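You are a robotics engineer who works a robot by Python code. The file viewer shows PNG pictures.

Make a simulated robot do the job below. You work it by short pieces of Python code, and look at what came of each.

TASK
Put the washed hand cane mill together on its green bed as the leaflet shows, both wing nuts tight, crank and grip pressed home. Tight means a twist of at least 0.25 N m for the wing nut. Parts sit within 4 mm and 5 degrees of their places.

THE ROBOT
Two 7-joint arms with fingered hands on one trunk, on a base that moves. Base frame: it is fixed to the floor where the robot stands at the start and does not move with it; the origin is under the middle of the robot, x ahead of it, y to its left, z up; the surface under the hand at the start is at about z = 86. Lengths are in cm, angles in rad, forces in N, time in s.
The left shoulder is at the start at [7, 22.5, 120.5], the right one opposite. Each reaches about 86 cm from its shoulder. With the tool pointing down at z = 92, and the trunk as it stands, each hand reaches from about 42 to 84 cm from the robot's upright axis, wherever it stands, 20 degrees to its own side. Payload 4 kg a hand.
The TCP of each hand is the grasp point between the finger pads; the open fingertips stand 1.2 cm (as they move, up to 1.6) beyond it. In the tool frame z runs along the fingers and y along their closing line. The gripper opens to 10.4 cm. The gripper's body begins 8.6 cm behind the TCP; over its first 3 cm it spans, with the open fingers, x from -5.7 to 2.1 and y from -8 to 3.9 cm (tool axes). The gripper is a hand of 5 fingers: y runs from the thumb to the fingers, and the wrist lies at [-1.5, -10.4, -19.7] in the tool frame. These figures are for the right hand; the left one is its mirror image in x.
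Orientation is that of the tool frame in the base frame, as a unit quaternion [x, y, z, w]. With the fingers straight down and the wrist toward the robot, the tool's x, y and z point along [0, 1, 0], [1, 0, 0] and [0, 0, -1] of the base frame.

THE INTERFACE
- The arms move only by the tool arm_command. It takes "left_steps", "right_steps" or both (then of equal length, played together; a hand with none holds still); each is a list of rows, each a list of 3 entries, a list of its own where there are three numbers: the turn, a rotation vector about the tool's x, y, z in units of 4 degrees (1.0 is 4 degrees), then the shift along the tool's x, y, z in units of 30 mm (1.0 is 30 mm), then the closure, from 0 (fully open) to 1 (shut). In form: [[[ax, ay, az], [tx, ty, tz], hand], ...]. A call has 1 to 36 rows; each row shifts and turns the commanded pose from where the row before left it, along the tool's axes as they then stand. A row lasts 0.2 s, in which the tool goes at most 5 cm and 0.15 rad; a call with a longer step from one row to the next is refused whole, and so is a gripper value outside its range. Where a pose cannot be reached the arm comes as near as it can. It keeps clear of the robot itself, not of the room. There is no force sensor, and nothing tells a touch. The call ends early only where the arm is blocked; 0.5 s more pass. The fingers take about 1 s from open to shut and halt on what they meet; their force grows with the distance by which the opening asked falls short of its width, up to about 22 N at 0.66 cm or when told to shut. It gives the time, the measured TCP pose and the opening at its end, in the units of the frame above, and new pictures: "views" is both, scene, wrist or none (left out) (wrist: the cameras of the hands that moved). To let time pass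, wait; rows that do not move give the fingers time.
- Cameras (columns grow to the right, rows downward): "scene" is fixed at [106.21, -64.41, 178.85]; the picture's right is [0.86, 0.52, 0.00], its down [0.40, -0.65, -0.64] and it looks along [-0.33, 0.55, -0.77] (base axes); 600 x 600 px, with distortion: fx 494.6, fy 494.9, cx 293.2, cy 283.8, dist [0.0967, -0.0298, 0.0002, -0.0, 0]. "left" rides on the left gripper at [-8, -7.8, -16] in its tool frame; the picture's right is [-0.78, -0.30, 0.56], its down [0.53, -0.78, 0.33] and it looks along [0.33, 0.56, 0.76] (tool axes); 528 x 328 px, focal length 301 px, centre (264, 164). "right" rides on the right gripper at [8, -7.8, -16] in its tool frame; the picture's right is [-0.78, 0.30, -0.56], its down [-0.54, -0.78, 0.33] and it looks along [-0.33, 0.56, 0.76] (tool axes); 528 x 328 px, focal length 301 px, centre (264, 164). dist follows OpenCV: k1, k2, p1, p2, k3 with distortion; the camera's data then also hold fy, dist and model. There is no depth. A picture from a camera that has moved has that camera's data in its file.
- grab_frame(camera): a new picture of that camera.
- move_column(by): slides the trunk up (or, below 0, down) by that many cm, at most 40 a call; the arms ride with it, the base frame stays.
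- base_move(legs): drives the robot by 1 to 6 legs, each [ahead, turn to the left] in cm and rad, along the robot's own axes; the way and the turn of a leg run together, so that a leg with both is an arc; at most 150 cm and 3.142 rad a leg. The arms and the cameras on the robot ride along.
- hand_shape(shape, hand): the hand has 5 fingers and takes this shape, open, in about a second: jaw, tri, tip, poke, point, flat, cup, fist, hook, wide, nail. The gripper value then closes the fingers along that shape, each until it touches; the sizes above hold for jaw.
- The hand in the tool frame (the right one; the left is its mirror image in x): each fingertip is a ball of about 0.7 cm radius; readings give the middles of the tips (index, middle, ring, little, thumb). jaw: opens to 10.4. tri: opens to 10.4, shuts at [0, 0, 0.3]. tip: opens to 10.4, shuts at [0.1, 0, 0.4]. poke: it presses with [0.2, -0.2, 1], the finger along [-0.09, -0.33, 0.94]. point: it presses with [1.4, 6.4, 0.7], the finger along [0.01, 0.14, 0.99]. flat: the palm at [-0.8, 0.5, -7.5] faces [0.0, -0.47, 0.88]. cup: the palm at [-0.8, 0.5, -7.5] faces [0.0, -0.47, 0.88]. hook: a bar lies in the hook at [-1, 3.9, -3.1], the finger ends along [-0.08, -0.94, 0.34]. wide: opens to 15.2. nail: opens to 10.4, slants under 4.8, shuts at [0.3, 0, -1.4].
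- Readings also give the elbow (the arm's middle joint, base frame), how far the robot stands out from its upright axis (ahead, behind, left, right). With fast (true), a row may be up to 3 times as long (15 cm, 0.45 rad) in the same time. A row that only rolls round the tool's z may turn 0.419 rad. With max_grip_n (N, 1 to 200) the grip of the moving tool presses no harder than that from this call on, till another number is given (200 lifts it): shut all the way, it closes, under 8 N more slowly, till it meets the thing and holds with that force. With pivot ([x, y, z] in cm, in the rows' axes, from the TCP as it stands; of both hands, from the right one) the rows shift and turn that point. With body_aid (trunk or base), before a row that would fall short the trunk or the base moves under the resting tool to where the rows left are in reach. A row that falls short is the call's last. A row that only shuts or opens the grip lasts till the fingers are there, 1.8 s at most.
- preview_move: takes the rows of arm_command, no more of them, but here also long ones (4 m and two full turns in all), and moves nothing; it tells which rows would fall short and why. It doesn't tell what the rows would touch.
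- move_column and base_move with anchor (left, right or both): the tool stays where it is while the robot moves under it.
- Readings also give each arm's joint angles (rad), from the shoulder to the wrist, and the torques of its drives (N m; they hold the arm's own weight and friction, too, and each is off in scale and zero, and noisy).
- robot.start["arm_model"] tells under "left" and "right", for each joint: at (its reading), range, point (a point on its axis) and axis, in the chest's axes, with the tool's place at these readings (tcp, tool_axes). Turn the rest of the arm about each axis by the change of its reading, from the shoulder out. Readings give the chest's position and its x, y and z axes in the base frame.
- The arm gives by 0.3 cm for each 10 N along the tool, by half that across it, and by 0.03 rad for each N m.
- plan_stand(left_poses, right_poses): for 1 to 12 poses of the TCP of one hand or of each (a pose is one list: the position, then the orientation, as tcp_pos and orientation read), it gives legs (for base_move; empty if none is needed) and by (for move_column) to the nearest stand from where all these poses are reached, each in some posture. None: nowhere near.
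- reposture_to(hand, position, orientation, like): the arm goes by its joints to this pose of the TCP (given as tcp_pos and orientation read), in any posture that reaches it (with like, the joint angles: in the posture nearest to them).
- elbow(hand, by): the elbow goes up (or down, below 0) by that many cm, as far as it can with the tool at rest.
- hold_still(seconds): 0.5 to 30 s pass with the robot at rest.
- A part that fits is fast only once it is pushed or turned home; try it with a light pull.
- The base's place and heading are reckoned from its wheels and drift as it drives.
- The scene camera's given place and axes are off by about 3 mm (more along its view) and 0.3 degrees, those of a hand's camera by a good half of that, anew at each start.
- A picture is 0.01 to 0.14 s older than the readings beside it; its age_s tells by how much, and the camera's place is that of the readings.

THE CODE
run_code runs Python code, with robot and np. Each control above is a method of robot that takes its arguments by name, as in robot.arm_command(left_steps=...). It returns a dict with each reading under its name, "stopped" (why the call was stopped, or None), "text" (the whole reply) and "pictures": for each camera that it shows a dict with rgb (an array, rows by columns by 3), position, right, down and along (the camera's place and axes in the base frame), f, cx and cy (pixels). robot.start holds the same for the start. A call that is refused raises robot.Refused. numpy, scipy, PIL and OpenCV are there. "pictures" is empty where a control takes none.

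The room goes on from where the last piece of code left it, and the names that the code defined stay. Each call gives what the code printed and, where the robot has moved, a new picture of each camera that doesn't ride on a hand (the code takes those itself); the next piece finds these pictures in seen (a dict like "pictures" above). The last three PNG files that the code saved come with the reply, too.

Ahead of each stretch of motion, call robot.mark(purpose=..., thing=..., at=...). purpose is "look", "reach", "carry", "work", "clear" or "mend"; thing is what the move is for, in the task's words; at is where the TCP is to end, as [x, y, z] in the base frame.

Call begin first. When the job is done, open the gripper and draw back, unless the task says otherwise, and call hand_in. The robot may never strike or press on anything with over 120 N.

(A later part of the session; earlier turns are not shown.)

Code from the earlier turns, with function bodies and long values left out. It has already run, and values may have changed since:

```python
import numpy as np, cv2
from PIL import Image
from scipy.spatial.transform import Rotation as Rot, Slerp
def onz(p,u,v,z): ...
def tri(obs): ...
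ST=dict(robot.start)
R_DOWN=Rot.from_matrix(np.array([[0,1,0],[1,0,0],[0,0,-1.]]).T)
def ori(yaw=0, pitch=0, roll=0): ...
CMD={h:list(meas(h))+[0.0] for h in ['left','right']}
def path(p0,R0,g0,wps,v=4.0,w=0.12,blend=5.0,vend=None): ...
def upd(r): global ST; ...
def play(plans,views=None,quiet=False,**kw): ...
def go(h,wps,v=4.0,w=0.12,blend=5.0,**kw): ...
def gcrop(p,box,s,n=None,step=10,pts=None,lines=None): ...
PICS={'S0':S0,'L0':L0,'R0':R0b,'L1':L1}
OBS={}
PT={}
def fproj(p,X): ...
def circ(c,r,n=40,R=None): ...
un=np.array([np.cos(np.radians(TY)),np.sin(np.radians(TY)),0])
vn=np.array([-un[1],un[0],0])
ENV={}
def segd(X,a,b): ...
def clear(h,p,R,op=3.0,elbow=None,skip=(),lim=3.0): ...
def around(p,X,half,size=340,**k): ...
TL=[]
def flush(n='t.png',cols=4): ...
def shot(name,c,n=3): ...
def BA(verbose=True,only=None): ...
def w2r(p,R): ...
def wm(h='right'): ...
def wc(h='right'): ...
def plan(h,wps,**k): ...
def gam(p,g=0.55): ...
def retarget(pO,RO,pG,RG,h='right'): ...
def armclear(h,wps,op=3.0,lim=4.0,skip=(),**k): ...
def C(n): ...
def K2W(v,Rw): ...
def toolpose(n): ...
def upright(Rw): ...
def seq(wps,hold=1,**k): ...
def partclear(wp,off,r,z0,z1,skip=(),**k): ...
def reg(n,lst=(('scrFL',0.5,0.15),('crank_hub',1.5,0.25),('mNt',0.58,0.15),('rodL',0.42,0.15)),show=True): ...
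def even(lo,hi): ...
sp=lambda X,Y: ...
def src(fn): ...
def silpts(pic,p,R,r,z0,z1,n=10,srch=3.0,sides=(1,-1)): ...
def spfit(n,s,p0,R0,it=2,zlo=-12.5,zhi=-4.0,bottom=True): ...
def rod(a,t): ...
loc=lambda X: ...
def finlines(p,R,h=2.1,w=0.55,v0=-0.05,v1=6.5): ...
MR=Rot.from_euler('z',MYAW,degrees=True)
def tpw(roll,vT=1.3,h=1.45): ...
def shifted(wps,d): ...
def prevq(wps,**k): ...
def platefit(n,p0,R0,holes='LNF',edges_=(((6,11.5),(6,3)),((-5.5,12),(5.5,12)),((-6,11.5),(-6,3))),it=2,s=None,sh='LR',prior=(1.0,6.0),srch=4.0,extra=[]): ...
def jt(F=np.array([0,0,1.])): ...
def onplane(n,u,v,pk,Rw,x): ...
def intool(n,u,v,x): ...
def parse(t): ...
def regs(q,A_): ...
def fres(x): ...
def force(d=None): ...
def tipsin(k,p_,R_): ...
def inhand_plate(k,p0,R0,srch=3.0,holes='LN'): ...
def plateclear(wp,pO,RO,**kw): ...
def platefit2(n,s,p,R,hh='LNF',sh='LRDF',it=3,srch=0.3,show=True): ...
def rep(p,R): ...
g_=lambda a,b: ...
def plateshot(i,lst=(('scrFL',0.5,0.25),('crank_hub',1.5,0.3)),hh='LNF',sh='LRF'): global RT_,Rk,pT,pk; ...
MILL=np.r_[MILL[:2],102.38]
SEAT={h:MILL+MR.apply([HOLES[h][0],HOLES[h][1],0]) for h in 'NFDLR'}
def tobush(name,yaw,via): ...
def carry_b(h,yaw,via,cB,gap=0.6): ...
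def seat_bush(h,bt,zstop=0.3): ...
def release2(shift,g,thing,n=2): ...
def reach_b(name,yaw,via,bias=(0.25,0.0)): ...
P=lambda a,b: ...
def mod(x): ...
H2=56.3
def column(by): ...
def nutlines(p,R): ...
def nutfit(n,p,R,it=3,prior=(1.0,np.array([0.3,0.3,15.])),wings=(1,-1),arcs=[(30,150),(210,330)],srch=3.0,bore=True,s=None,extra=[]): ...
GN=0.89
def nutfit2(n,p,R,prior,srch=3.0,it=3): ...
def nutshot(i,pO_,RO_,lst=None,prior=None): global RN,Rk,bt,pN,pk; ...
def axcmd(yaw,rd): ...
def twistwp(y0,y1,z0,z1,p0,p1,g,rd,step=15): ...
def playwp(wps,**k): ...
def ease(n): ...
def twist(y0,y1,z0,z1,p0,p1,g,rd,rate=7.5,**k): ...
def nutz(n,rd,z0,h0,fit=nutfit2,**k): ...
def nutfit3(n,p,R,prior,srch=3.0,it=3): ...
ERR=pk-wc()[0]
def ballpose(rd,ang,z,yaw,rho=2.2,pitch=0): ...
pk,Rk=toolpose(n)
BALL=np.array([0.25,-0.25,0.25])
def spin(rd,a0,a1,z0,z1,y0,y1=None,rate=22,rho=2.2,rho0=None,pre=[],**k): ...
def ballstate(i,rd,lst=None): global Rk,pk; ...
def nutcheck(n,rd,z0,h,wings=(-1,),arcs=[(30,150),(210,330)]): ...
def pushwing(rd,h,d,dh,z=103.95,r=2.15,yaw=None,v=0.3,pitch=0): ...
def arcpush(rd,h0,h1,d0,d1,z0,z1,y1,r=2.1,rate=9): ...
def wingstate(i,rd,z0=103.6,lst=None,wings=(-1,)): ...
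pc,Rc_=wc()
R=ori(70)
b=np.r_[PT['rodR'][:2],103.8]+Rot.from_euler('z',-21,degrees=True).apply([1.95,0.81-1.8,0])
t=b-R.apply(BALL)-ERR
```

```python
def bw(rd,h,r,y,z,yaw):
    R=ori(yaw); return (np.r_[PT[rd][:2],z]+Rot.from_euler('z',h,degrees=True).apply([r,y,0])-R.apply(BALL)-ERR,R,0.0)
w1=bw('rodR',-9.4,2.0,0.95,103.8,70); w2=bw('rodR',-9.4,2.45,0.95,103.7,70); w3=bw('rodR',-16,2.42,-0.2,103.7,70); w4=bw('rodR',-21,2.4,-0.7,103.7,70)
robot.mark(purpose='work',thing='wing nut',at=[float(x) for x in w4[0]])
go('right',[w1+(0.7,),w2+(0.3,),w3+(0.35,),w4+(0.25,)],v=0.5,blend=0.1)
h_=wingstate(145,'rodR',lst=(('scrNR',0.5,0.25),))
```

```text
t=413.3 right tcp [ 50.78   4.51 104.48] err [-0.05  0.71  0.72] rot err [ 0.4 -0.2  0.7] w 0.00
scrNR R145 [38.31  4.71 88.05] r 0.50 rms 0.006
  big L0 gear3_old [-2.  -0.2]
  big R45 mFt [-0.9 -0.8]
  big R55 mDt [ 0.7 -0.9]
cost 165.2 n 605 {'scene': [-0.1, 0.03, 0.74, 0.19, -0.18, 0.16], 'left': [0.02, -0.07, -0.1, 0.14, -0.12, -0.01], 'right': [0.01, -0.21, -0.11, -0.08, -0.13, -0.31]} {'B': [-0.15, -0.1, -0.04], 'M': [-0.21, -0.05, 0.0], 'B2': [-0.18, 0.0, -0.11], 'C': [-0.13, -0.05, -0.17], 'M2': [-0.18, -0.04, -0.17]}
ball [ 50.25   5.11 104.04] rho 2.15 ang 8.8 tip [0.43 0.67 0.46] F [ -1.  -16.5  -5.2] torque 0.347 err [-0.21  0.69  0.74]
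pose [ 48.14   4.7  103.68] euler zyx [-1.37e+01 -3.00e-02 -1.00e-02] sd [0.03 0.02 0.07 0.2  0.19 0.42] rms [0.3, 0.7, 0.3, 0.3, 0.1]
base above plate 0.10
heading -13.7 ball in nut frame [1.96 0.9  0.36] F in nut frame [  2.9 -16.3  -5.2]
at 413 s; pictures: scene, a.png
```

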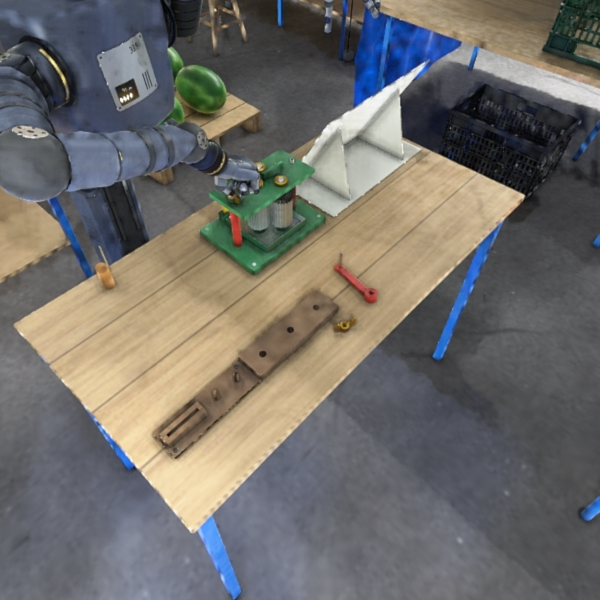

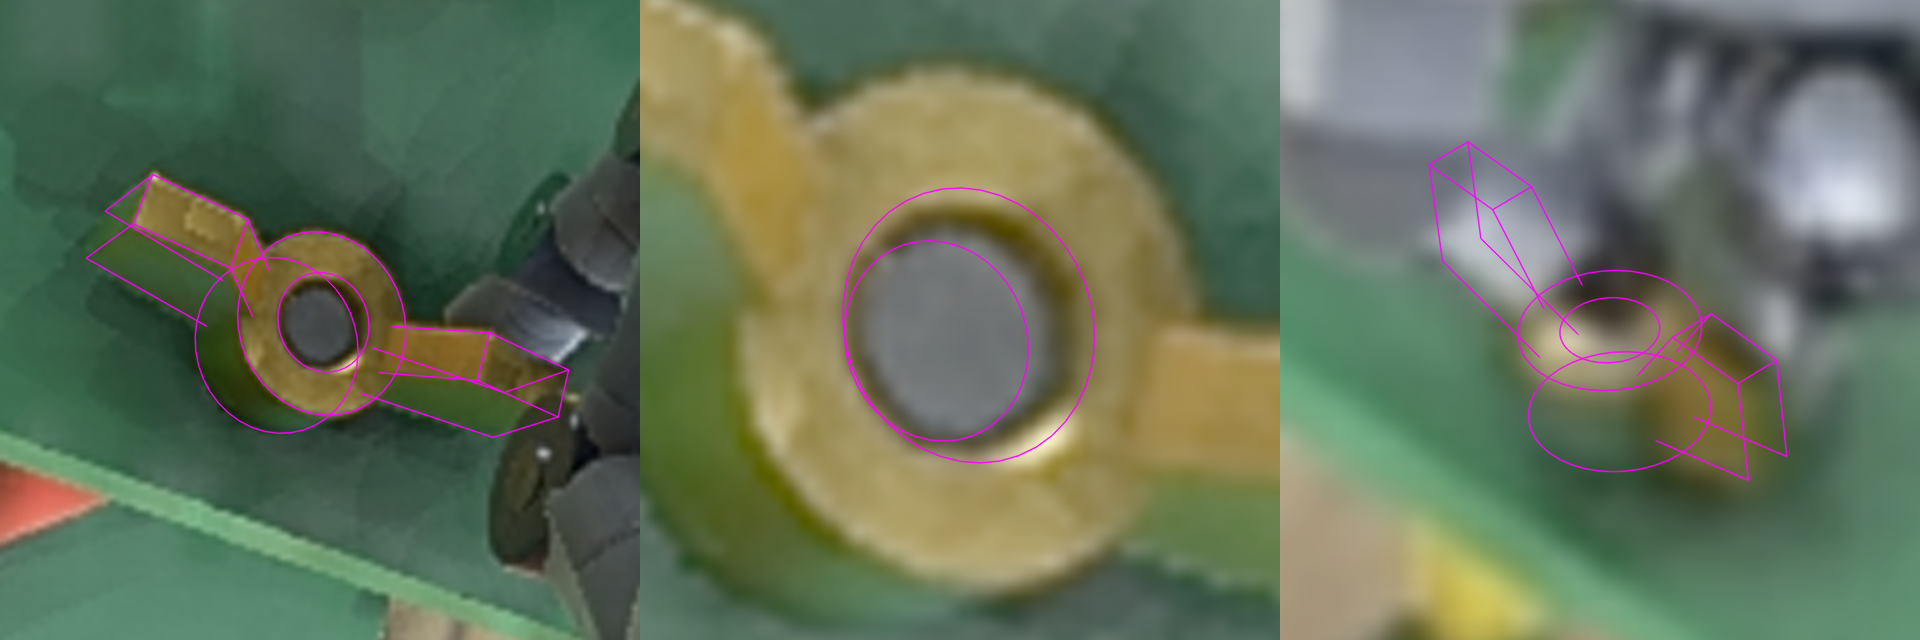

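```python
h0=-13.7; Y=68
w1=bw('rodR',h0,2.35,1.15,103.7,Y); w2=bw('rodR',h0,2.72,1.15,103.65,Y); w3=bw('rodR',h0-6,2.72,-0.1,103.6,Y); w4=bw('rodR',h0-12,2.7,-0.65,103.6,Y-2)
robot.mark(purpose='work',thing='wing nut',at=[float(x) for x in w4[0]])
ps=plan('right',[w1+(0.7,),w2+(0.3,)],v=0.6,blend=0.1); ps+=[ps[-1]]; ps+=path(*ps[-1],[tuple(w2r(w[0],w[1]))+(0.0,0.35) for w in (w3,w4)],blend=0.2)
play({'right':ps})
h_=wingstate(146,'rodR',lst=(('scrNR',0.5,0.25),))
```

```text
t=416.6 right tcp [ 50.97   4.16 104.38] err [-0.03  0.63  0.72] rot err [ 0.4 -0.3  0.9] w 0.00
scrNR R146 [38.17  4.93 88.04] r 0.50 rms 0.011
  big L0 gear3_old [-2.  -0.2]
  big R45 mFt [-0.9 -0.8]
  big R55 mDt [ 0.7 -0.9]
cost 166.2 n 607 {'scene': [-0.1, 0.03, 0.74, 0.19, -0.18, 0.15], 'left': [0.02, -0.07, -0.1, 0.14, -0.12, -0.01], 'right': [0.01, -0.21, -0.11, -0.07, -0.14, -0.32]} {'B': [-0.15, -0.1, -0.04], 'M': [-0.21, -0.05, 0.0], 'B2': [-0.18, 0.0, -0.11], 'C': [-0.13, -0.05, -0.17], 'M2': [-0.18, -0.04, -0.17]}
ball [ 50.85   4.68 104.01] rho 2.72 ang -2.2 tip [0.06 0.62 0.42] F [ -0.4 -15.4  -7.8] torque 0.419 err [-0.16  0.7   0.77]
pose [ 48.13   4.71 103.7 ] euler zyx [-17.91  -0.03   0.02] sd [0.03 0.02 0.07 0.2  0.19 0.42] rms [0.2, 0.7, 0.3, 0.3, 0.2]
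base above plate 0.12
heading -17.9 ball in nut frame [2.6  0.8  0.31] F in nut frame [  4.4 -14.8  -7.8]
at 417 s; pictures: scene, a.png
```

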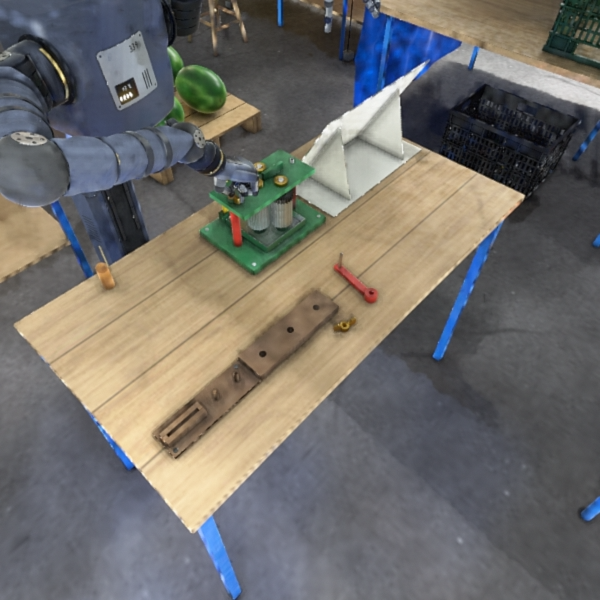

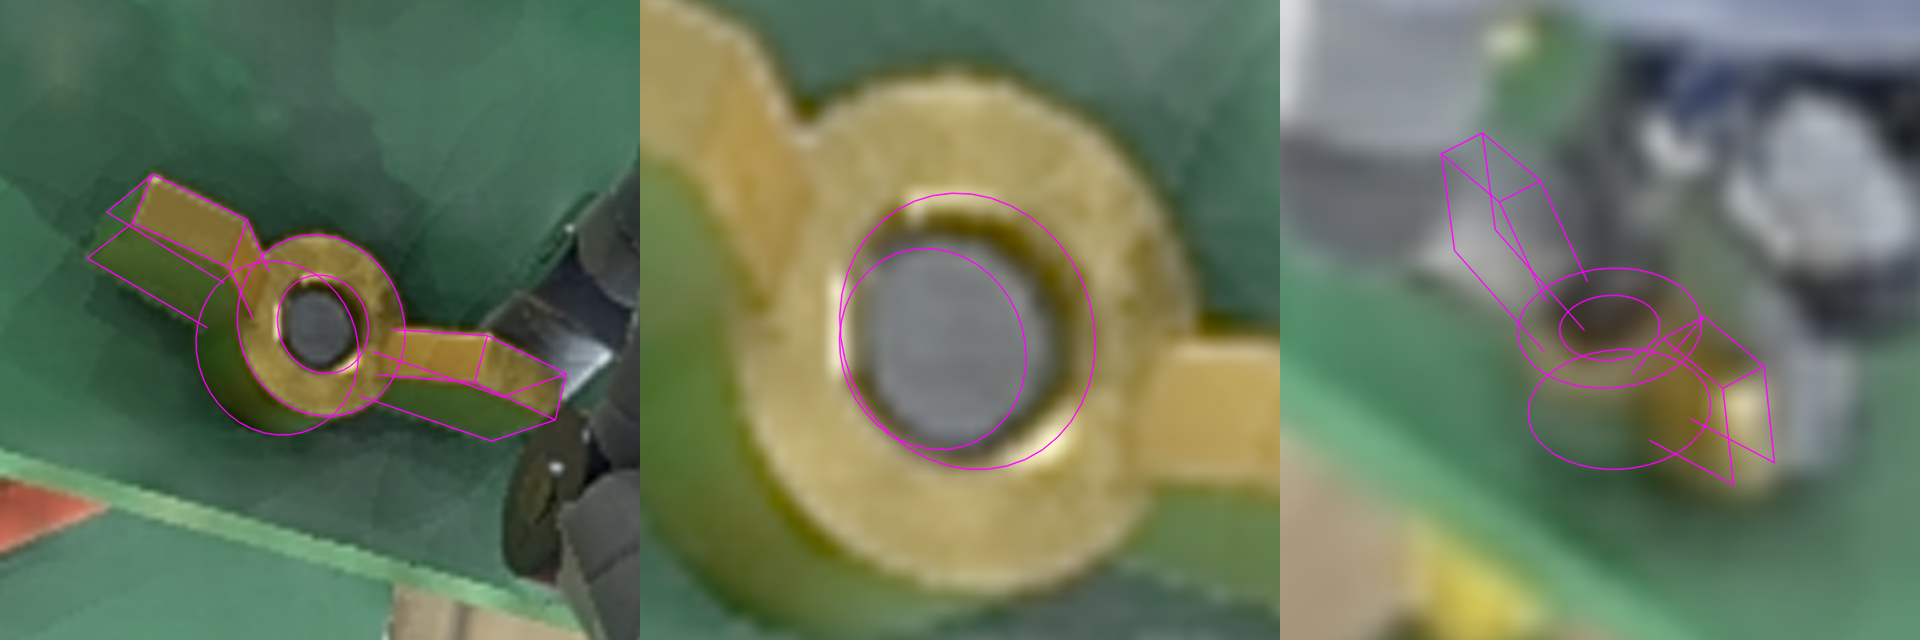

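```python
TL.clear()
for k in ('R115','R136','R29','R56'):
    TL.append(gcrop(gam(C(k),0.8),*( (lambda u,v:((int(u)-55,int(v)-45,int(u)+45,int(v)+55),5.5))(*fproj(C(k),np.array([80,-1.5,87.5]))[0])),step=10))
flush('a.png',2)
def pokecaps(p,R):
    L=[('tip',(0.25,-0.25,0.25),(0.5,0.9,-1.1),0.72),('idx',(0.5,0.9,-1.1),(0.7,2.3,-3.0),0.9),('idx',(0.7,2.3,-3.0),(0.8,3.0,-6.8),1.1),('curl',(-1.0,1.3,-2.3),(-1.0,-0.9,-2.6),0.9),('curl',(-1.1,3,-6.8),(-1.0,1.3,-2.3),1.0),
       ('curl',(-2.8,2.8,-6.8),(-2.8,1.0,-2.7),1.0),('curl',(-4.6,2.2,-7),(-4.4,0.8,-3.5),1.0),('thumb',(1.3,0,-3.9),(1.3,-1.9,-3.0),1.0),('thumb',(1.3,-1.9,-3.0),(0.8,-4,-5.2),1.3),('thenar',(0.5,-3.7,-5.5),(0.3,-3.8,-9),1.8),
       ('palm',(0.4,-4.4,-11.6),(0.4,2.2,-7.2),1.9),('palm',(-3.6,-4.4,-11.6),(-3.8,1.5,-7.4),2.0),('flange',(-1.5,-8.6,-17.3),(-1.5,-6.2,-14.1),3.7),('cam',(8.5,-8.6,-17.1),(8.5,-8.6,-17.1),2.2),('stalk',(8.5,-8.6,-17.1),(1.5,-6.5,-14.5),0.7)]
    return [(n,p+R.apply(a),p+R.apply(b),r) for n,a,b,r in L]
def pokeclear(rd,yaw,pitch,z=103.9,rho=2.3,roll=0):
    R=ori(yaw,pitch,roll); w={}
    for a in np.radians(np.arange(0,360,20)):
        p=np.r_[PT[rd][:2]+rho*np.array([np.cos(a),np.sin(a)]),z]-R.apply(BALL)
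        for k in ('leaf','fin','mD','bN','bF'):
            d,nm=min((segd(ENV[k],a_,b_)-r,nm) for nm,a_,b_,r in pokecaps(p,R))
            if d<w.get(k,(2.5,))[0]: w[k]=(round(float(d),1),nm)
    return w
for yaw,pitch in ((-10,0),(10,0),(30,0),(30,20),(45,20),(60,20),(75,20),(45,30),(75,30),(90,30)): print(yaw,pitch,pokeclear('rodL',yaw,pitch))
print(ENV['leaf'].shape,[np.round([x@un,x@vn,x[2]],1).tolist() for x in ENV['leaf'][np.argsort(ENV['leaf']@vn)[:30:3]]])
```

```text
-10 0 {'leaf': (1.6, 'palm'), 'fin': (0.7, 'tip')}
10 0 {'leaf': (0.8, 'idx'), 'fin': (0.8, 'tip')}
30 0 {'leaf': (0.3, 'idx'), 'fin': (0.8, 'tip')}
30 20 {'fin': (0.8, 'tip'), 'leaf': (1.4, 'idx')}
45 20 {'fin': (0.7, 'thumb'), 'leaf': (1.5, 'idx')}
60 20 {'fin': (0.7, 'thumb'), 'leaf': (1.6, 'idx'), 'bN': (2.4, 'thumb')}
75 20 {'fin': (0.7, 'thumb'), 'leaf': (1.8, 'idx'), 'bN': (2.4, 'thumb')}
45 30 {'fin': (0.2, 'thumb'), 'leaf': (2.2, 'idx'), 'bN': (1.8, 'thumb')}
75 30 {'fin': (0.2, 'thumb'), 'bF': (2.1, 'thenar'), 'leaf': (2.4, 'idx'), 'bN': (1.7, 'thumb'), 'mD': (1.6, 'thenar')}
90 30 {'fin': (0.2, 'thumb'), 'bF': (1.8, 'thumb'), 'leaf': (2.2, 'curl'), 'bN': (1.9, 'thumb'), 'mD': (1.7, 'thenar')}
(1530, 3) [[37.3, 40.6, 87.8], [51.3, 40.6, 112.9], [39.3, 40.6, 91.4], [40.8, 40.6, 94.1], [42.3, 40.6, 96.8], [36.3, 40.6, 86.0], [44.8, 40.6, 101.2], [47.3, 40.6, 105.7], [44.3, 40.6, 100.3], [51.8, 40.6, 113.8]]
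at 417 s; pictures: a.png
```

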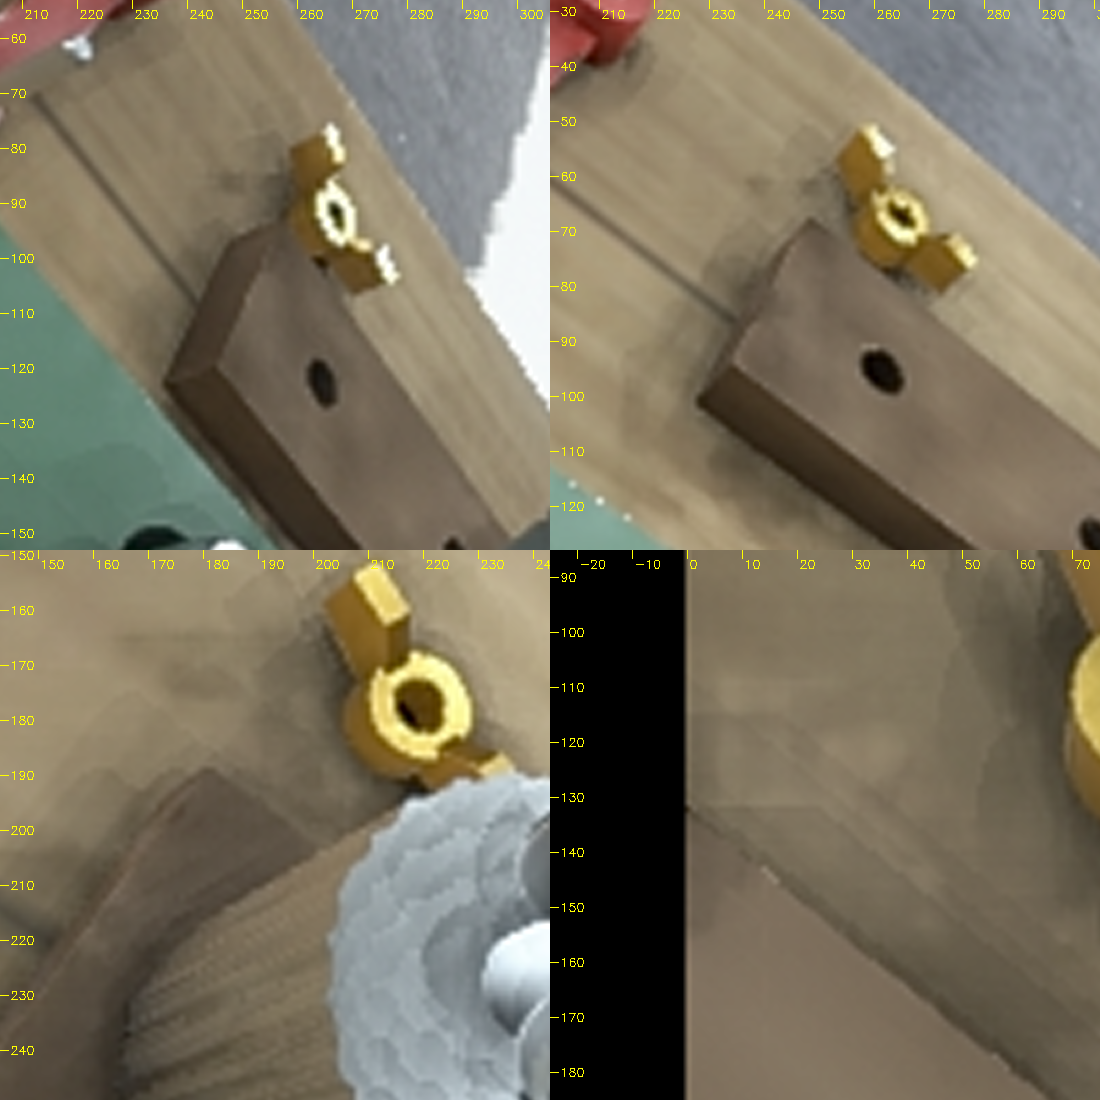

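```python
X,e_=tri([(C('R29'),181.3,189),(C('R136'),248.3,68)])[:2]; print(X.round(2),e_)
print(onz(C('R136'),234,93,X[2]).round(2),onz(C('R56'),0,132,X[2]).round(2),onz(C('R56'),68,185,X[2]).round(2))
ENV['rack']=np.array([X+a*(-un)+b*(-vn) for a in np.linspace(0,7,15) for b in np.linspace(0,12,25)])
N2=np.array([82.72,-2.96,87.22])
for yaw in (-34,-26,-20):
    print(yaw,clear('right',N2+[0,0,-0.08],ori(yaw),op=2.8,lim=3), [np.round(np.min(np.linalg.norm(ENV['rack']-(N2+ori(yaw).apply(q)),axis=1)),1) for q in ([0,-3.25,-1.6],[0,-2.15,0.25],[0,-3.6,-4.5])])
```

```text
[79.62  0.3  87.81] [0.03, 0.03]
[73.11  1.89 87.81] [79.13 -0.79 87.81] [78.42 -4.35 87.81]
-34 [('rack', 'thumb', 0.8)] [np.float64(1.2), np.float64(1.9), np.float64(3.9)]
-26 [('rack', 'thumb', 0.7)] [np.float64(1.2), np.float64(1.8), np.float64(3.9)]
-20 [('rack', 'thumb', 0.6)] [np.float64(1.1), np.float64(1.8), np.float64(3.9)]
at 417 s; pictures: none, as the robot has not moved
```

```python
w1=bw('rodR',-17.9,2.55,1.5,103.9,66); robot.mark(purpose='clear',thing='wing nut',at=[float(x) for x in w1[0]+[0,0,4]])
Rg=ori(H2-90); t=N2+[-0.15,0.12,-0.08-0.2]
wp=[w1+(0.8,),(w1[0]+[0.6,-0.3,3.5],w1[1],0.0,2.0),([66,0,105],ori(15),0.0,4.0),(t+[0,0,3.6],Rg,0.0,3.5)]
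armclear('right',wp,op=1,blend=1.5,skip=('plate','rodR','spR')); s=prevq(wp,blend=1.5); print(s)
if s=='ok':
    ps=plan('right',wp[:2],blend=0.5,vend=1.5); play({'right':ps},quiet=True) if False else None
    robot.mark(purpose='reach',thing='wing nut',at=[float(x) for x in t])
    go('right',wp,blend=1.5,w=0.13)
    r=robot.hand_shape(shape='tri',hand='right'); upd(r); CMD['right'][2]=0.0
    n='R147'; shot(n,'right'); shot('S147','scene'); print(ST['right_joint angles']); TL.clear()
    pN,RN=nutfit(n,N2,Rot.from_euler('z',H2,degrees=True),prior=(np.array([1,1,0.15]),np.array([0.3,0.3,15.])),srch=5)
    TL.append(around(gam(C('S147'),0.7),np.r_[PT['rodR'][:2],103.6],4.5,size=640,lines=nutlines(np.r_[PT['rodR'][:2],103.58],Rot.from_euler('z',-17.9,degrees=True)))); flush('a.png',2)
    pk,Rk=toolpose(n); print('nut in tool',Rk.inv().apply(pN-pk).round(2),(Rk.inv()*RN).as_euler('ZYX',degrees=True).round(1),pk.round(2),wc()[0].round(2))
    Image.fromarray(cv2.resize(gam(C(n),0.7)['rgb'],None,fx=2,fy=2,interpolation=cv2.INTER_CUBIC)).save('b.png')
```

```text
clearance {'mD': (3.0, 'fing', [52.0, 6.0, 105.0]), 'bD': (3.1, 'fing', [51.0, 5.0, 104.0]), 'rack': (2.7, 'thumb', [82.0, -3.0, 91.0])} | joint margin 0.27 end q [ 1.36  0.04 -1.94  0.83  0.96 -1.13  1.7 ] elbow [ 52. -17. 123.]
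ok
t=421.6 right tcp [82.73 -2.42 90.81] err [-0.04  0.18  0.27] rot err [-0.1 -0.1  0.5] w 0.00
[1.349, 0.038, -1.93, 0.84, 0.934, -1.14, 1.705]
pose [82.92 -2.88 87.35] euler zyx [56.43  0.13 -0.1 ] sd [0.01 0.05 0.09 0.28 0.28 0.3 ] rms [0.2, 0.3, 0.4, 0.3, 0.1, 0.6, 0.5, 0.1]
nut in tool [ 0.22  0.13 -3.36] [89.6  0.1  0.1] [82.65 -2.86 90.7 ] [82.57 -2.84 90.54]
at 423 s; pictures: scene, a.png, b.png
```

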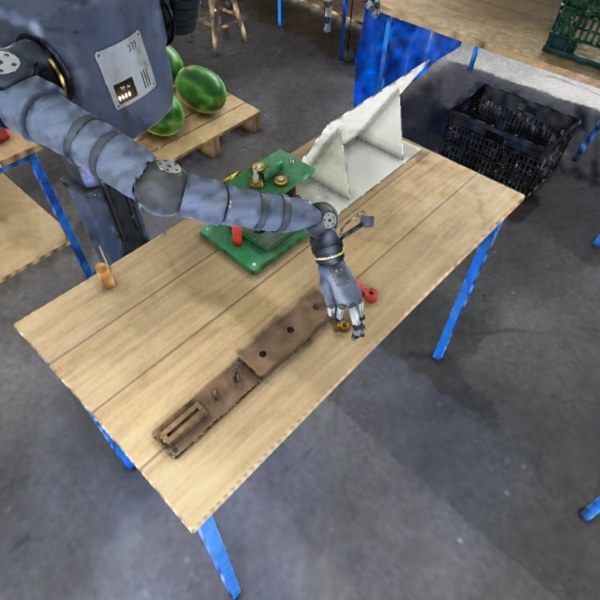

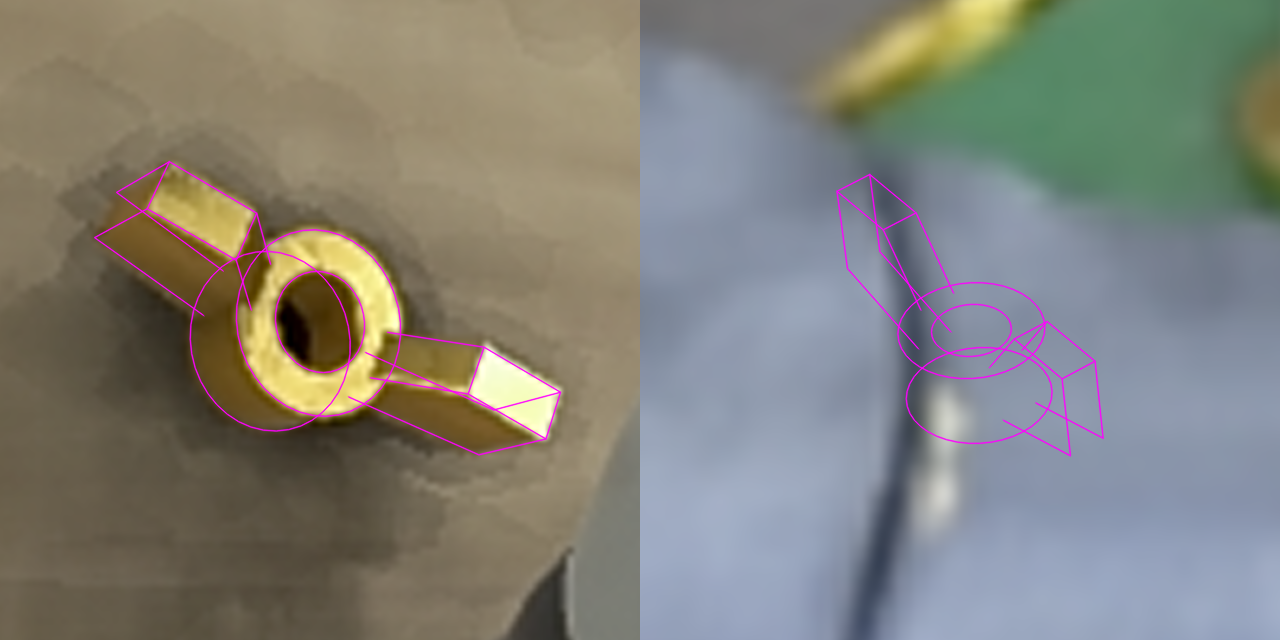

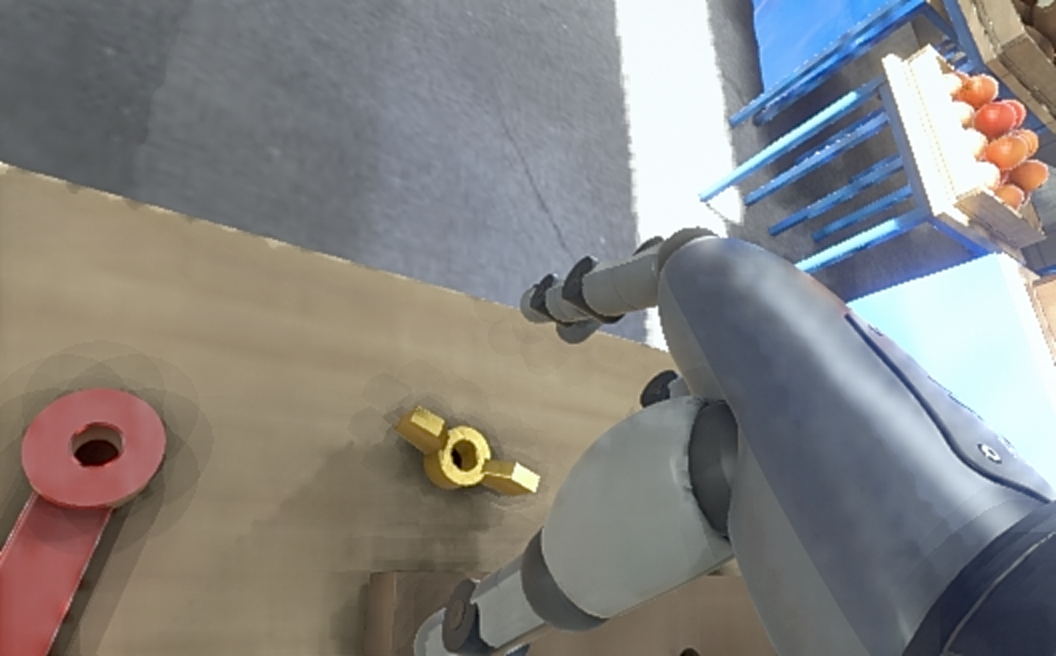

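```python
gcrop(gam(C('R147'),0.8),(0,185,100,275),10,'c.png',step=10)
pc,Rc_=wc(); d=Rc_.apply([0.19,0.3,0])
go('right',[(pc+d-[0,0,1.0],Rc_,0.72,0.35),(pc+d-[0,0,3.43],Rc_,0.745,0.9)],v=0.9,blend=0.1); print(force(),ST['right_fingertips'])
n='R148'; shot(n,'right'); k=n+'_t'; TL.clear()
pO,RO=nutfit(k,np.array([-0.08,-0.06,0.05]),Rot.from_euler('z',90,degrees=True),prior=(np.array([1,1,0.15]),np.array([0.3,0.3,15.])),srch=4,wings=(1,)); flush('a.png',1)
```

```text
t=424.3 right tcp [83.01 -2.49 87.34] err [-0.12  0.11  0.23] rot err [-0.2 -0.1  0.5] w 3.12
(-0.2, array([-0.2,  0. ,  0.1]), array([-0.16,  0.09,  0.17,  0.18,  0.01, -0.03,  0.02])) [[0.72, 2.09, 0.38], [-0.99, 2.16, 0.41], [-2.54, -0.7, -5.49], [-3.62, -0.84, -6.21], [0.01, -2.27, 0.28]]
pose [-0.07 -0.14  0.07] euler zyx [ 8.979e+01 -1.600e-01  5.000e-02] sd [0.04 0.04 0.09 0.28 0.29 0.48] rms [0.3, 0.6, 0.4, 0.4, 0.1]
at 424 s; pictures: scene, c.png, a.png
```

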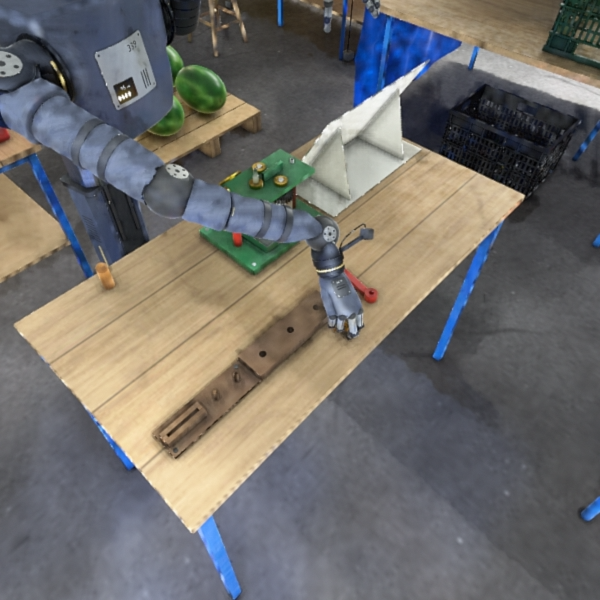

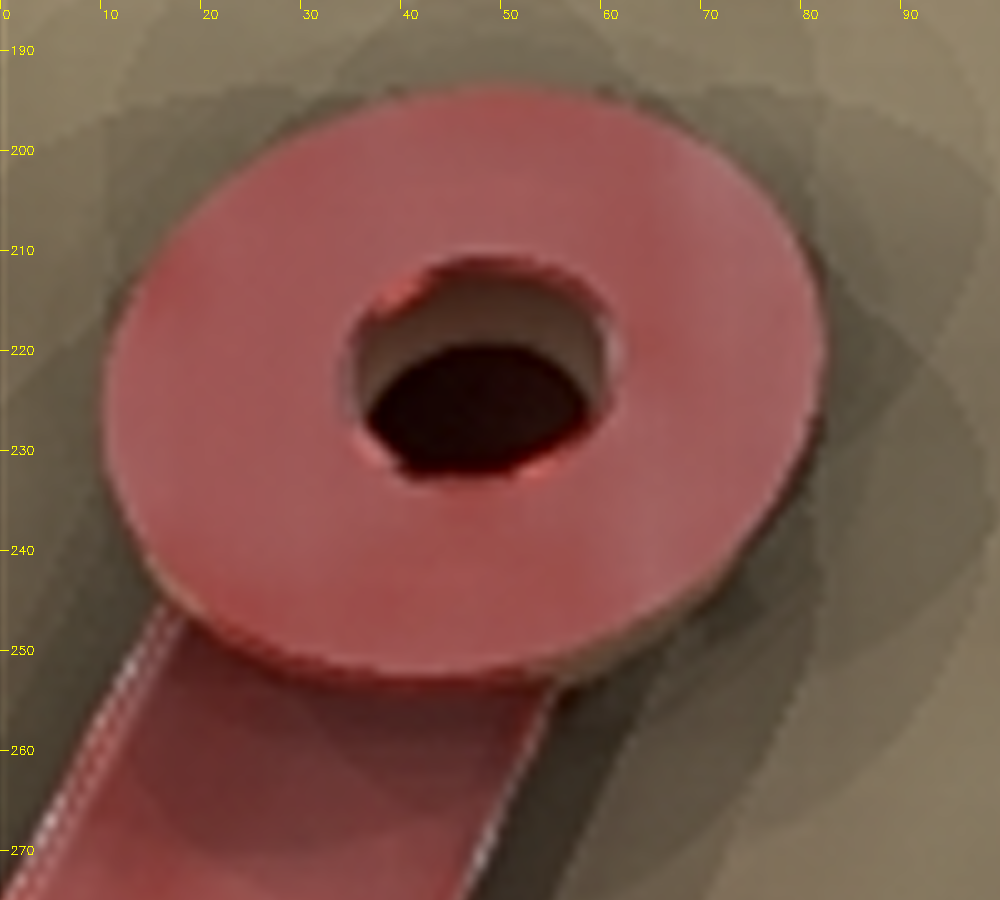

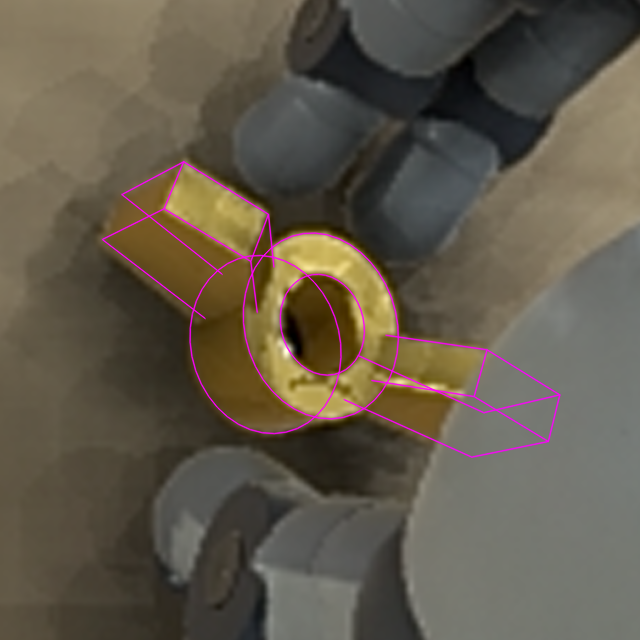

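```python
pc,Rc_=wc(); c_=w2r(pc+Rc_.apply([-0.08,0,0]),Rc_)
play({'right':[(c_[0],c_[1],0.82),(c_[0],c_[1],GN),(c_[0],c_[1],GN)]},max_grip_n=200)
if even(1.1,2.1):
    pc,Rc_=wc(); Y0=85; pO=np.array([0.05,-0.12,0.08]); rodp=PT['rodL']
    X=np.r_[rodp[:2]+[0.15,0.15],rodp[2]+1.2+0.55]-K2W(pO,ori(Y0))
    wp=[(pc+[0,0,4],Rc_,GN,1.8),([70,8,102],ori(25),GN,4.0),([59,20,107.5],ori(72),GN,4.0),(X+[0.3,-0.3,1.5],ori(Y0),GN,2.2),(X,ori(Y0),GN,0.9)]
    tw=[(X-[0,0,1.2],ori(y),GN) for y in (Y0,Y0-50,Y0-97)]
    armclear('right',wp+tw,op=2,blend=3,skip=('plate','rodL','spL','rack')); s=prevq(wp+tw,blend=1); print(s); partclear(wp,np.zeros(3),2.7,-1.2,1.1,blend=3)
    if s=='ok':
        robot.mark(purpose='carry',thing='wing nut',at=[float(X[0]),float(X[1]),104.2])
        go('right',wp,blend=3); even(1.1,2.1); print(ST['right_joint angles'],ST['right_elbow'])
        n='R149'; shot(n,'right'); shot('S149','scene'); TL.clear()
        pO2,RO2=nutfit2(n+'_t',pO,Rot.from_euler('z',93,degrees=True),(np.array([1,1,0.03]),np.array([3,3,15.])),srch=4); flush('a.png',2)
        gcrop(gam(C(n),0.7),(0,0,528,328),2.2,'b.png',lines=[circ(PT[k],0.5) for k in ('mNt','mFt','mDt','rodL','scrNL','scrFL')]+finlines(MILL,MR,h=2.05,w=0.5,v0=-0.12,v1=6.35),step=None)
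```

```text
t=425.8 right tcp [83.05 -2.6  87.4 ] err [-0.03  0.07  0.29] rot err [-0.2 -0.1  0.4] w 1.57
even True 1.57 [[0.91, 1.37, 0.39], [-0.86, 1.48, 0.29], [0.1, -1.26, 0.19]]
clearance {'bF': (3.8, 'thumb', [57.0, 21.0, 107.0]), 'leaf': (1.9, 'fing', [52.0, 24.0, 104.0]), 'fin': (1.0, 'thumb', [52.0, 24.0, 104.0])} | joint margin 0.02 end q [ 1.57 -0.38 -1.79  1.53  1.03 -1.7   2.14] elbow [ 50.  -4. 130.]
ok
part clearance {'rack': (1.2, [83.0, -3.0, 88.0]), 'leaf': (3.0, [52.0, 24.0, 105.0]), 'fin': (1.0, [53.0, 24.0, 106.0])}
t=431.3 right tcp [ 52.3   24.51 105.24] err [-0.28 -0.05  0.24] rot err [0.  0.  0.1] w 1.64
even True 1.64 [[0.9, 1.35, 0.29], [-0.91, 1.51, 0.36], [0.09, -1.35, 0.28]]
[1.676, -0.003, -1.845, 1.665, 1.499, -0.653, 0.243] [53.2, -16.45, 133.65]
pose [ 0.01 -0.07  0.09] euler zyx [93.49 -0.72  5.75] sd [0.02 0.02 0.03 0.74 0.8  0.42] rms [0.9, 0.4, 0.3, 0.4, 0.3, 0.7, 0.6, 0.8, 0.4]
at 431 s; pictures: scene, a.png, b.png
```

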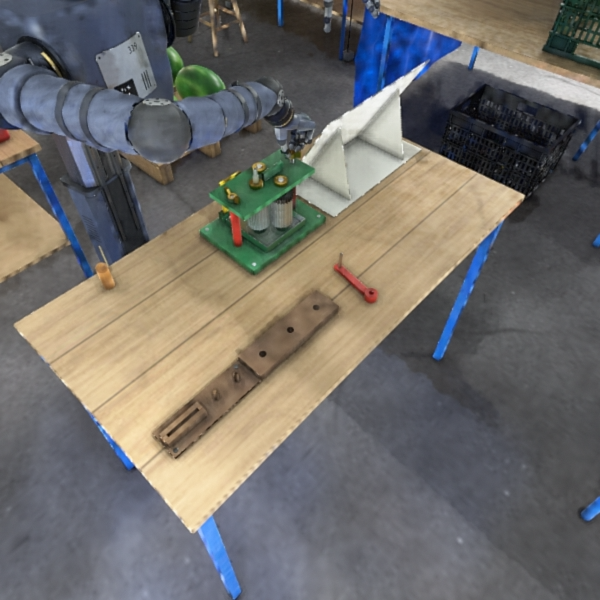

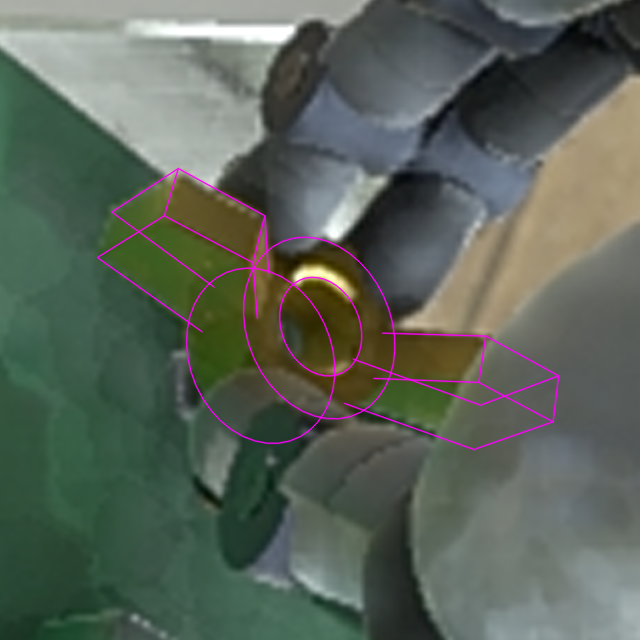

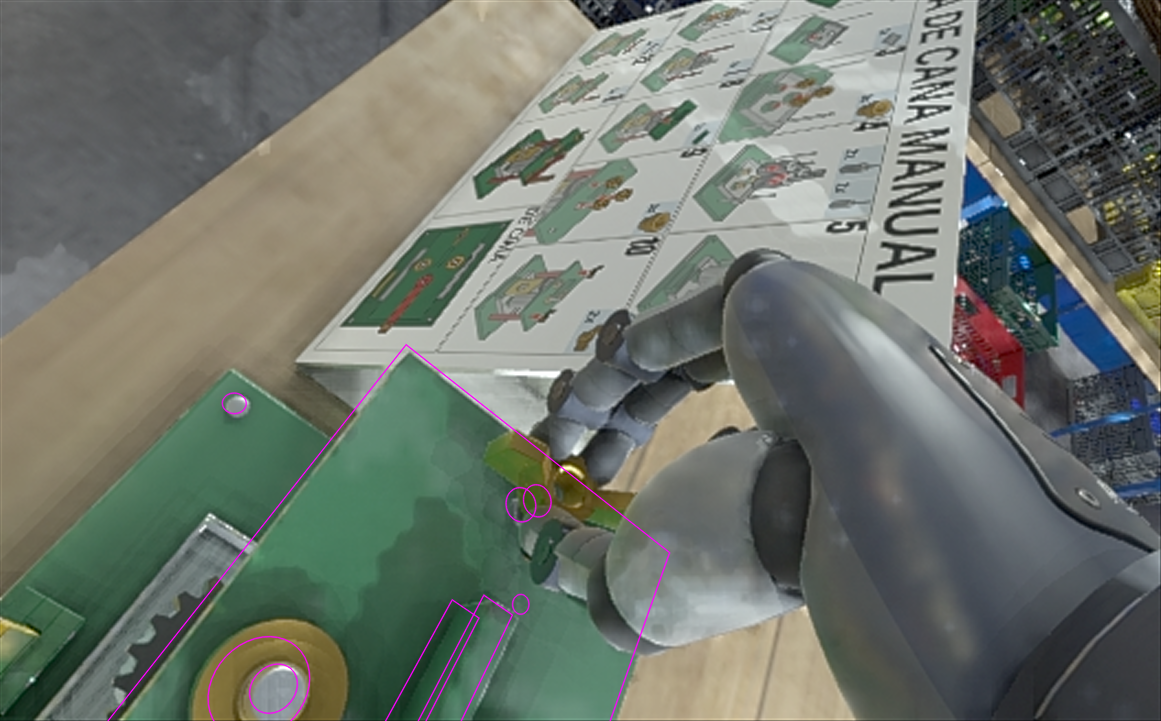

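```python
n='R149'
reg(n,lst=(('scrNL',0.5,0.25),('mNt',0.58,0.2)),show=False)
pk,Rk=toolpose(n); pN=pk+Rk.apply(pO2); RN=Rk*RO2; bt=pN+RN.apply([0,0,-1.2])
print('tool',pk.round(2),wm()[0].round(2),wc()[0].round(2),'nut bottom - rod',(bt-rodp).round(2),'axis',RN.apply([0,0,1]).round(3))
ln=[circ(rodp,0.42),circ(np.r_[rodp[:2],102.38],0.55),circ(PT['scrNL'],0.5),circ(SEAT['N']+[0,0,0.92],1.65)]+finlines(MILL,MR,h=2.05,w=0.5,v0=-0.12,v1=6.35)[:3]
a=gcrop(gam(C(n),0.7),(90,145,300,328),5,'a.png',lines=ln,step=None)
b=gcrop(gam(C('S149'),0.8),(270,135,315,180),16,'b.png',lines=nutlines(pN,RN)+ln[:2],step=None)
```

```text
scrNL R149 [43.58 28.24 88.07] r 0.50 rms 0.009
mNt R149 [ 47.3   17.31 103.54] r 0.69 rms 0.018
  big L0 gear3_old [-2.  -0.2]
  big R149 scrNL [-0.7  0.4]
  big R45 mFt [-1.  -0.8]
  big R55 mDt [ 0.7 -0.9]
cost 177.2 n 611 {'scene': [-0.11, 0.04, 0.74, 0.19, -0.19, 0.15], 'left': [0.03, -0.08, -0.09, 0.14, -0.11, -0.01], 'right': [0.03, -0.22, -0.1, -0.07, -0.11, -0.33]} {'B': [-0.15, -0.09, -0.04], 'M': [-0.21, -0.04, 0.01], 'B2': [-0.18, -0.0, -0.11], 'C': [-0.13, -0.05, -0.17], 'M2': [-0.19, -0.03, -0.17]}
tool [ 52.17  24.45 105.19] [ 52.17  24.36 105.24] [ 52.45  24.41 105.  ] nut bottom - rod [-0.21  0.03  0.76] axis [0.015 0.102 0.995]
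at 431 s; pictures: a.png, b.png
```

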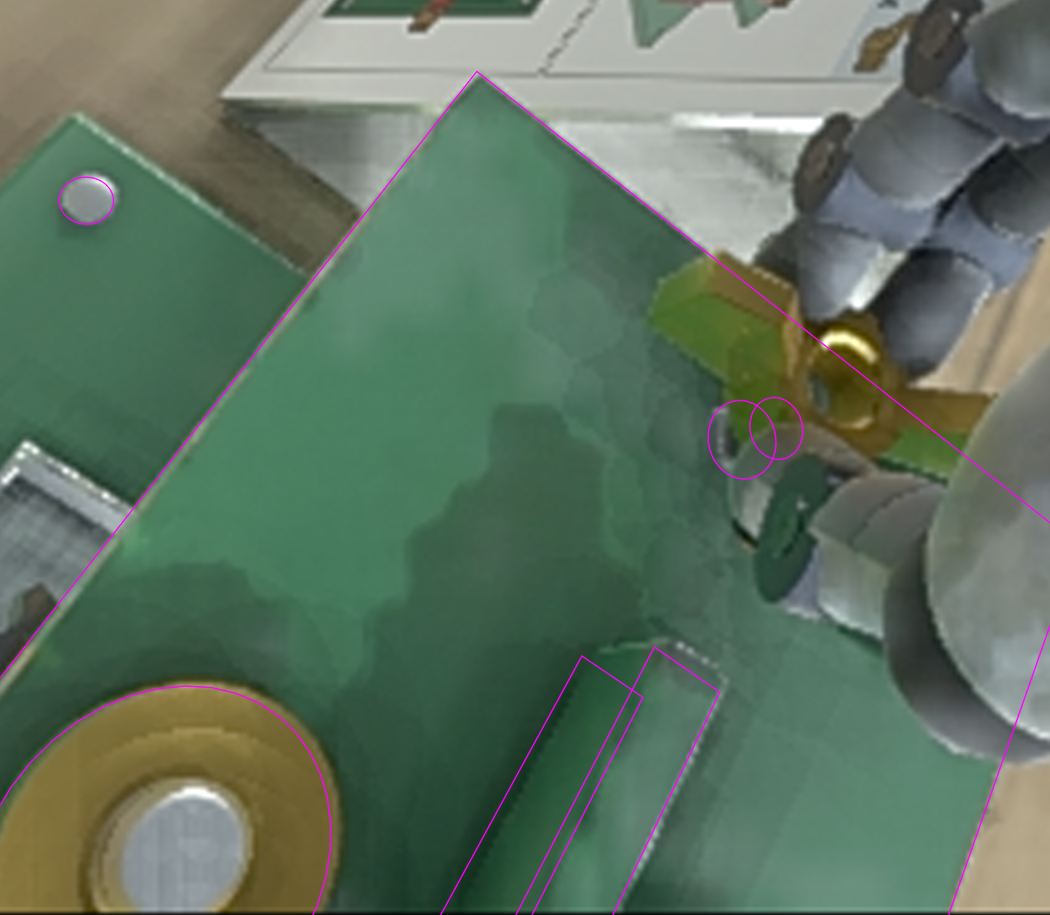

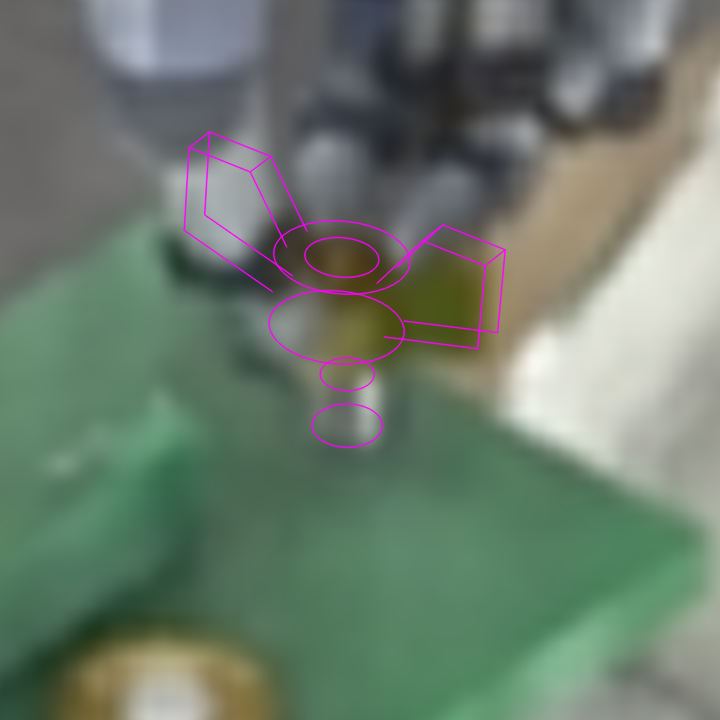

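```python
OBS['mNt'].pop('R149'); BA(verbose=False)
pk,Rk=toolpose(n); pN=pk+Rk.apply(pO2); RN=Rk*RO2; bt=pN+RN.apply([0,0,-1.2]); print(pk.round(2),(bt-rodp).round(2))
Rmid=RN*Rot.from_rotvec(0.85*(RN.inv()*upright(RN)).as_rotvec())
pn,Rn=retarget(bt,RN,rodp+[0.02,0,0.35],Rmid)
seq([(pn,Rn,GN),(pn-[0,0,0.8],Rn,GN)],v=0.35,w=0.05,hold=1); print(force(),ST['right_fingertips'])
pO3,RO3=nutshot(150,pO2,RO2,lst=(('scrNL',0.5,0.25),),prior=(np.array([1,1,0.04]),np.array([3,3,15.])))
gcrop(gam(C('S150'),0.8),(270,135,315,180),16,'b.png',lines=nutlines(pN,RN)+ln[:2],step=None)
```

```text
big L0 gear3_old [-2.  -0.2]
  big R45 mFt [-0.9 -0.8]
  big R55 mDt [ 0.7 -0.9]
cost 169.4 n 609 {'scene': [-0.11, 0.03, 0.74, 0.19, -0.18, 0.15], 'left': [0.02, -0.07, -0.09, 0.13, -0.12, -0.01], 'right': [0.01, -0.22, -0.11, -0.07, -0.14, -0.33]} {'B': [-0.15, -0.1, -0.04], 'M': [-0.21, -0.05, 0.0], 'B2': [-0.18, -0.0, -0.11], 'C': [-0.12, -0.05, -0.17], 'M2': [-0.18, -0.04, -0.17]}
[ 52.16  24.31 105.26] [-0.22 -0.11  0.83]
t=433.0 right tcp [ 52.63  24.29 104.15] err [-0.18 -0.31  0.41] rot err [ 0.1 -0.1  0.2] w 1.64
(-3.1, array([ 2.1,  4. , -7. ]), array([-2.2 ,  0.36, -2.06, -0.83, -0.35, -0.17, -0.04])) [[0.9, 1.22, 0.33], [-0.84, 1.39, 0.3], [-2.54, -0.33, -6.49], [-3.64, -0.53, -7.1], [0.1, -1.47, 0.17]]
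scrNL R150 [43.37 28.24 88.06] r 0.50 rms 0.007
  big L0 gear3_old [-2.  -0.2]
  big R45 mFt [-0.9 -0.8]
  big R55 mDt [ 0.7 -0.9]
cost 169.9 n 611 {'scene': [-0.11, 0.04, 0.74, 0.19, -0.18, 0.15], 'left': [0.02, -0.07, -0.09, 0.13, -0.12, -0.01], 'right': [0.01, -0.22, -0.1, -0.07, -0.14, -0.33]} {'B': [-0.15, -0.1, -0.04], 'M': [-0.21, -0.05, 0.0], 'B2': [-0.18, -0.01, -0.11], 'C': [-0.12, -0.05, -0.17], 'M2': [-0.18, -0.04, -0.17]}
pose [-0.04 -0.07  0.14] euler zyx [94.02 -1.87  7.43] sd [0.02 0.03 0.04 0.73 0.81 0.42] rms [1.0, 0.4, 0.4, 0.9, 0.2, 0.5, 0.7, 0.6, 0.5]
tool [ 52.27  24.22 104.23] cmd [ 52.69  24.44 103.74] nut bottom - rod [-0.12 -0.19 -0.16] axis [0.02  0.044 0.999] heading 179.4
at 433 s; pictures: scene, a.png, b.png
```

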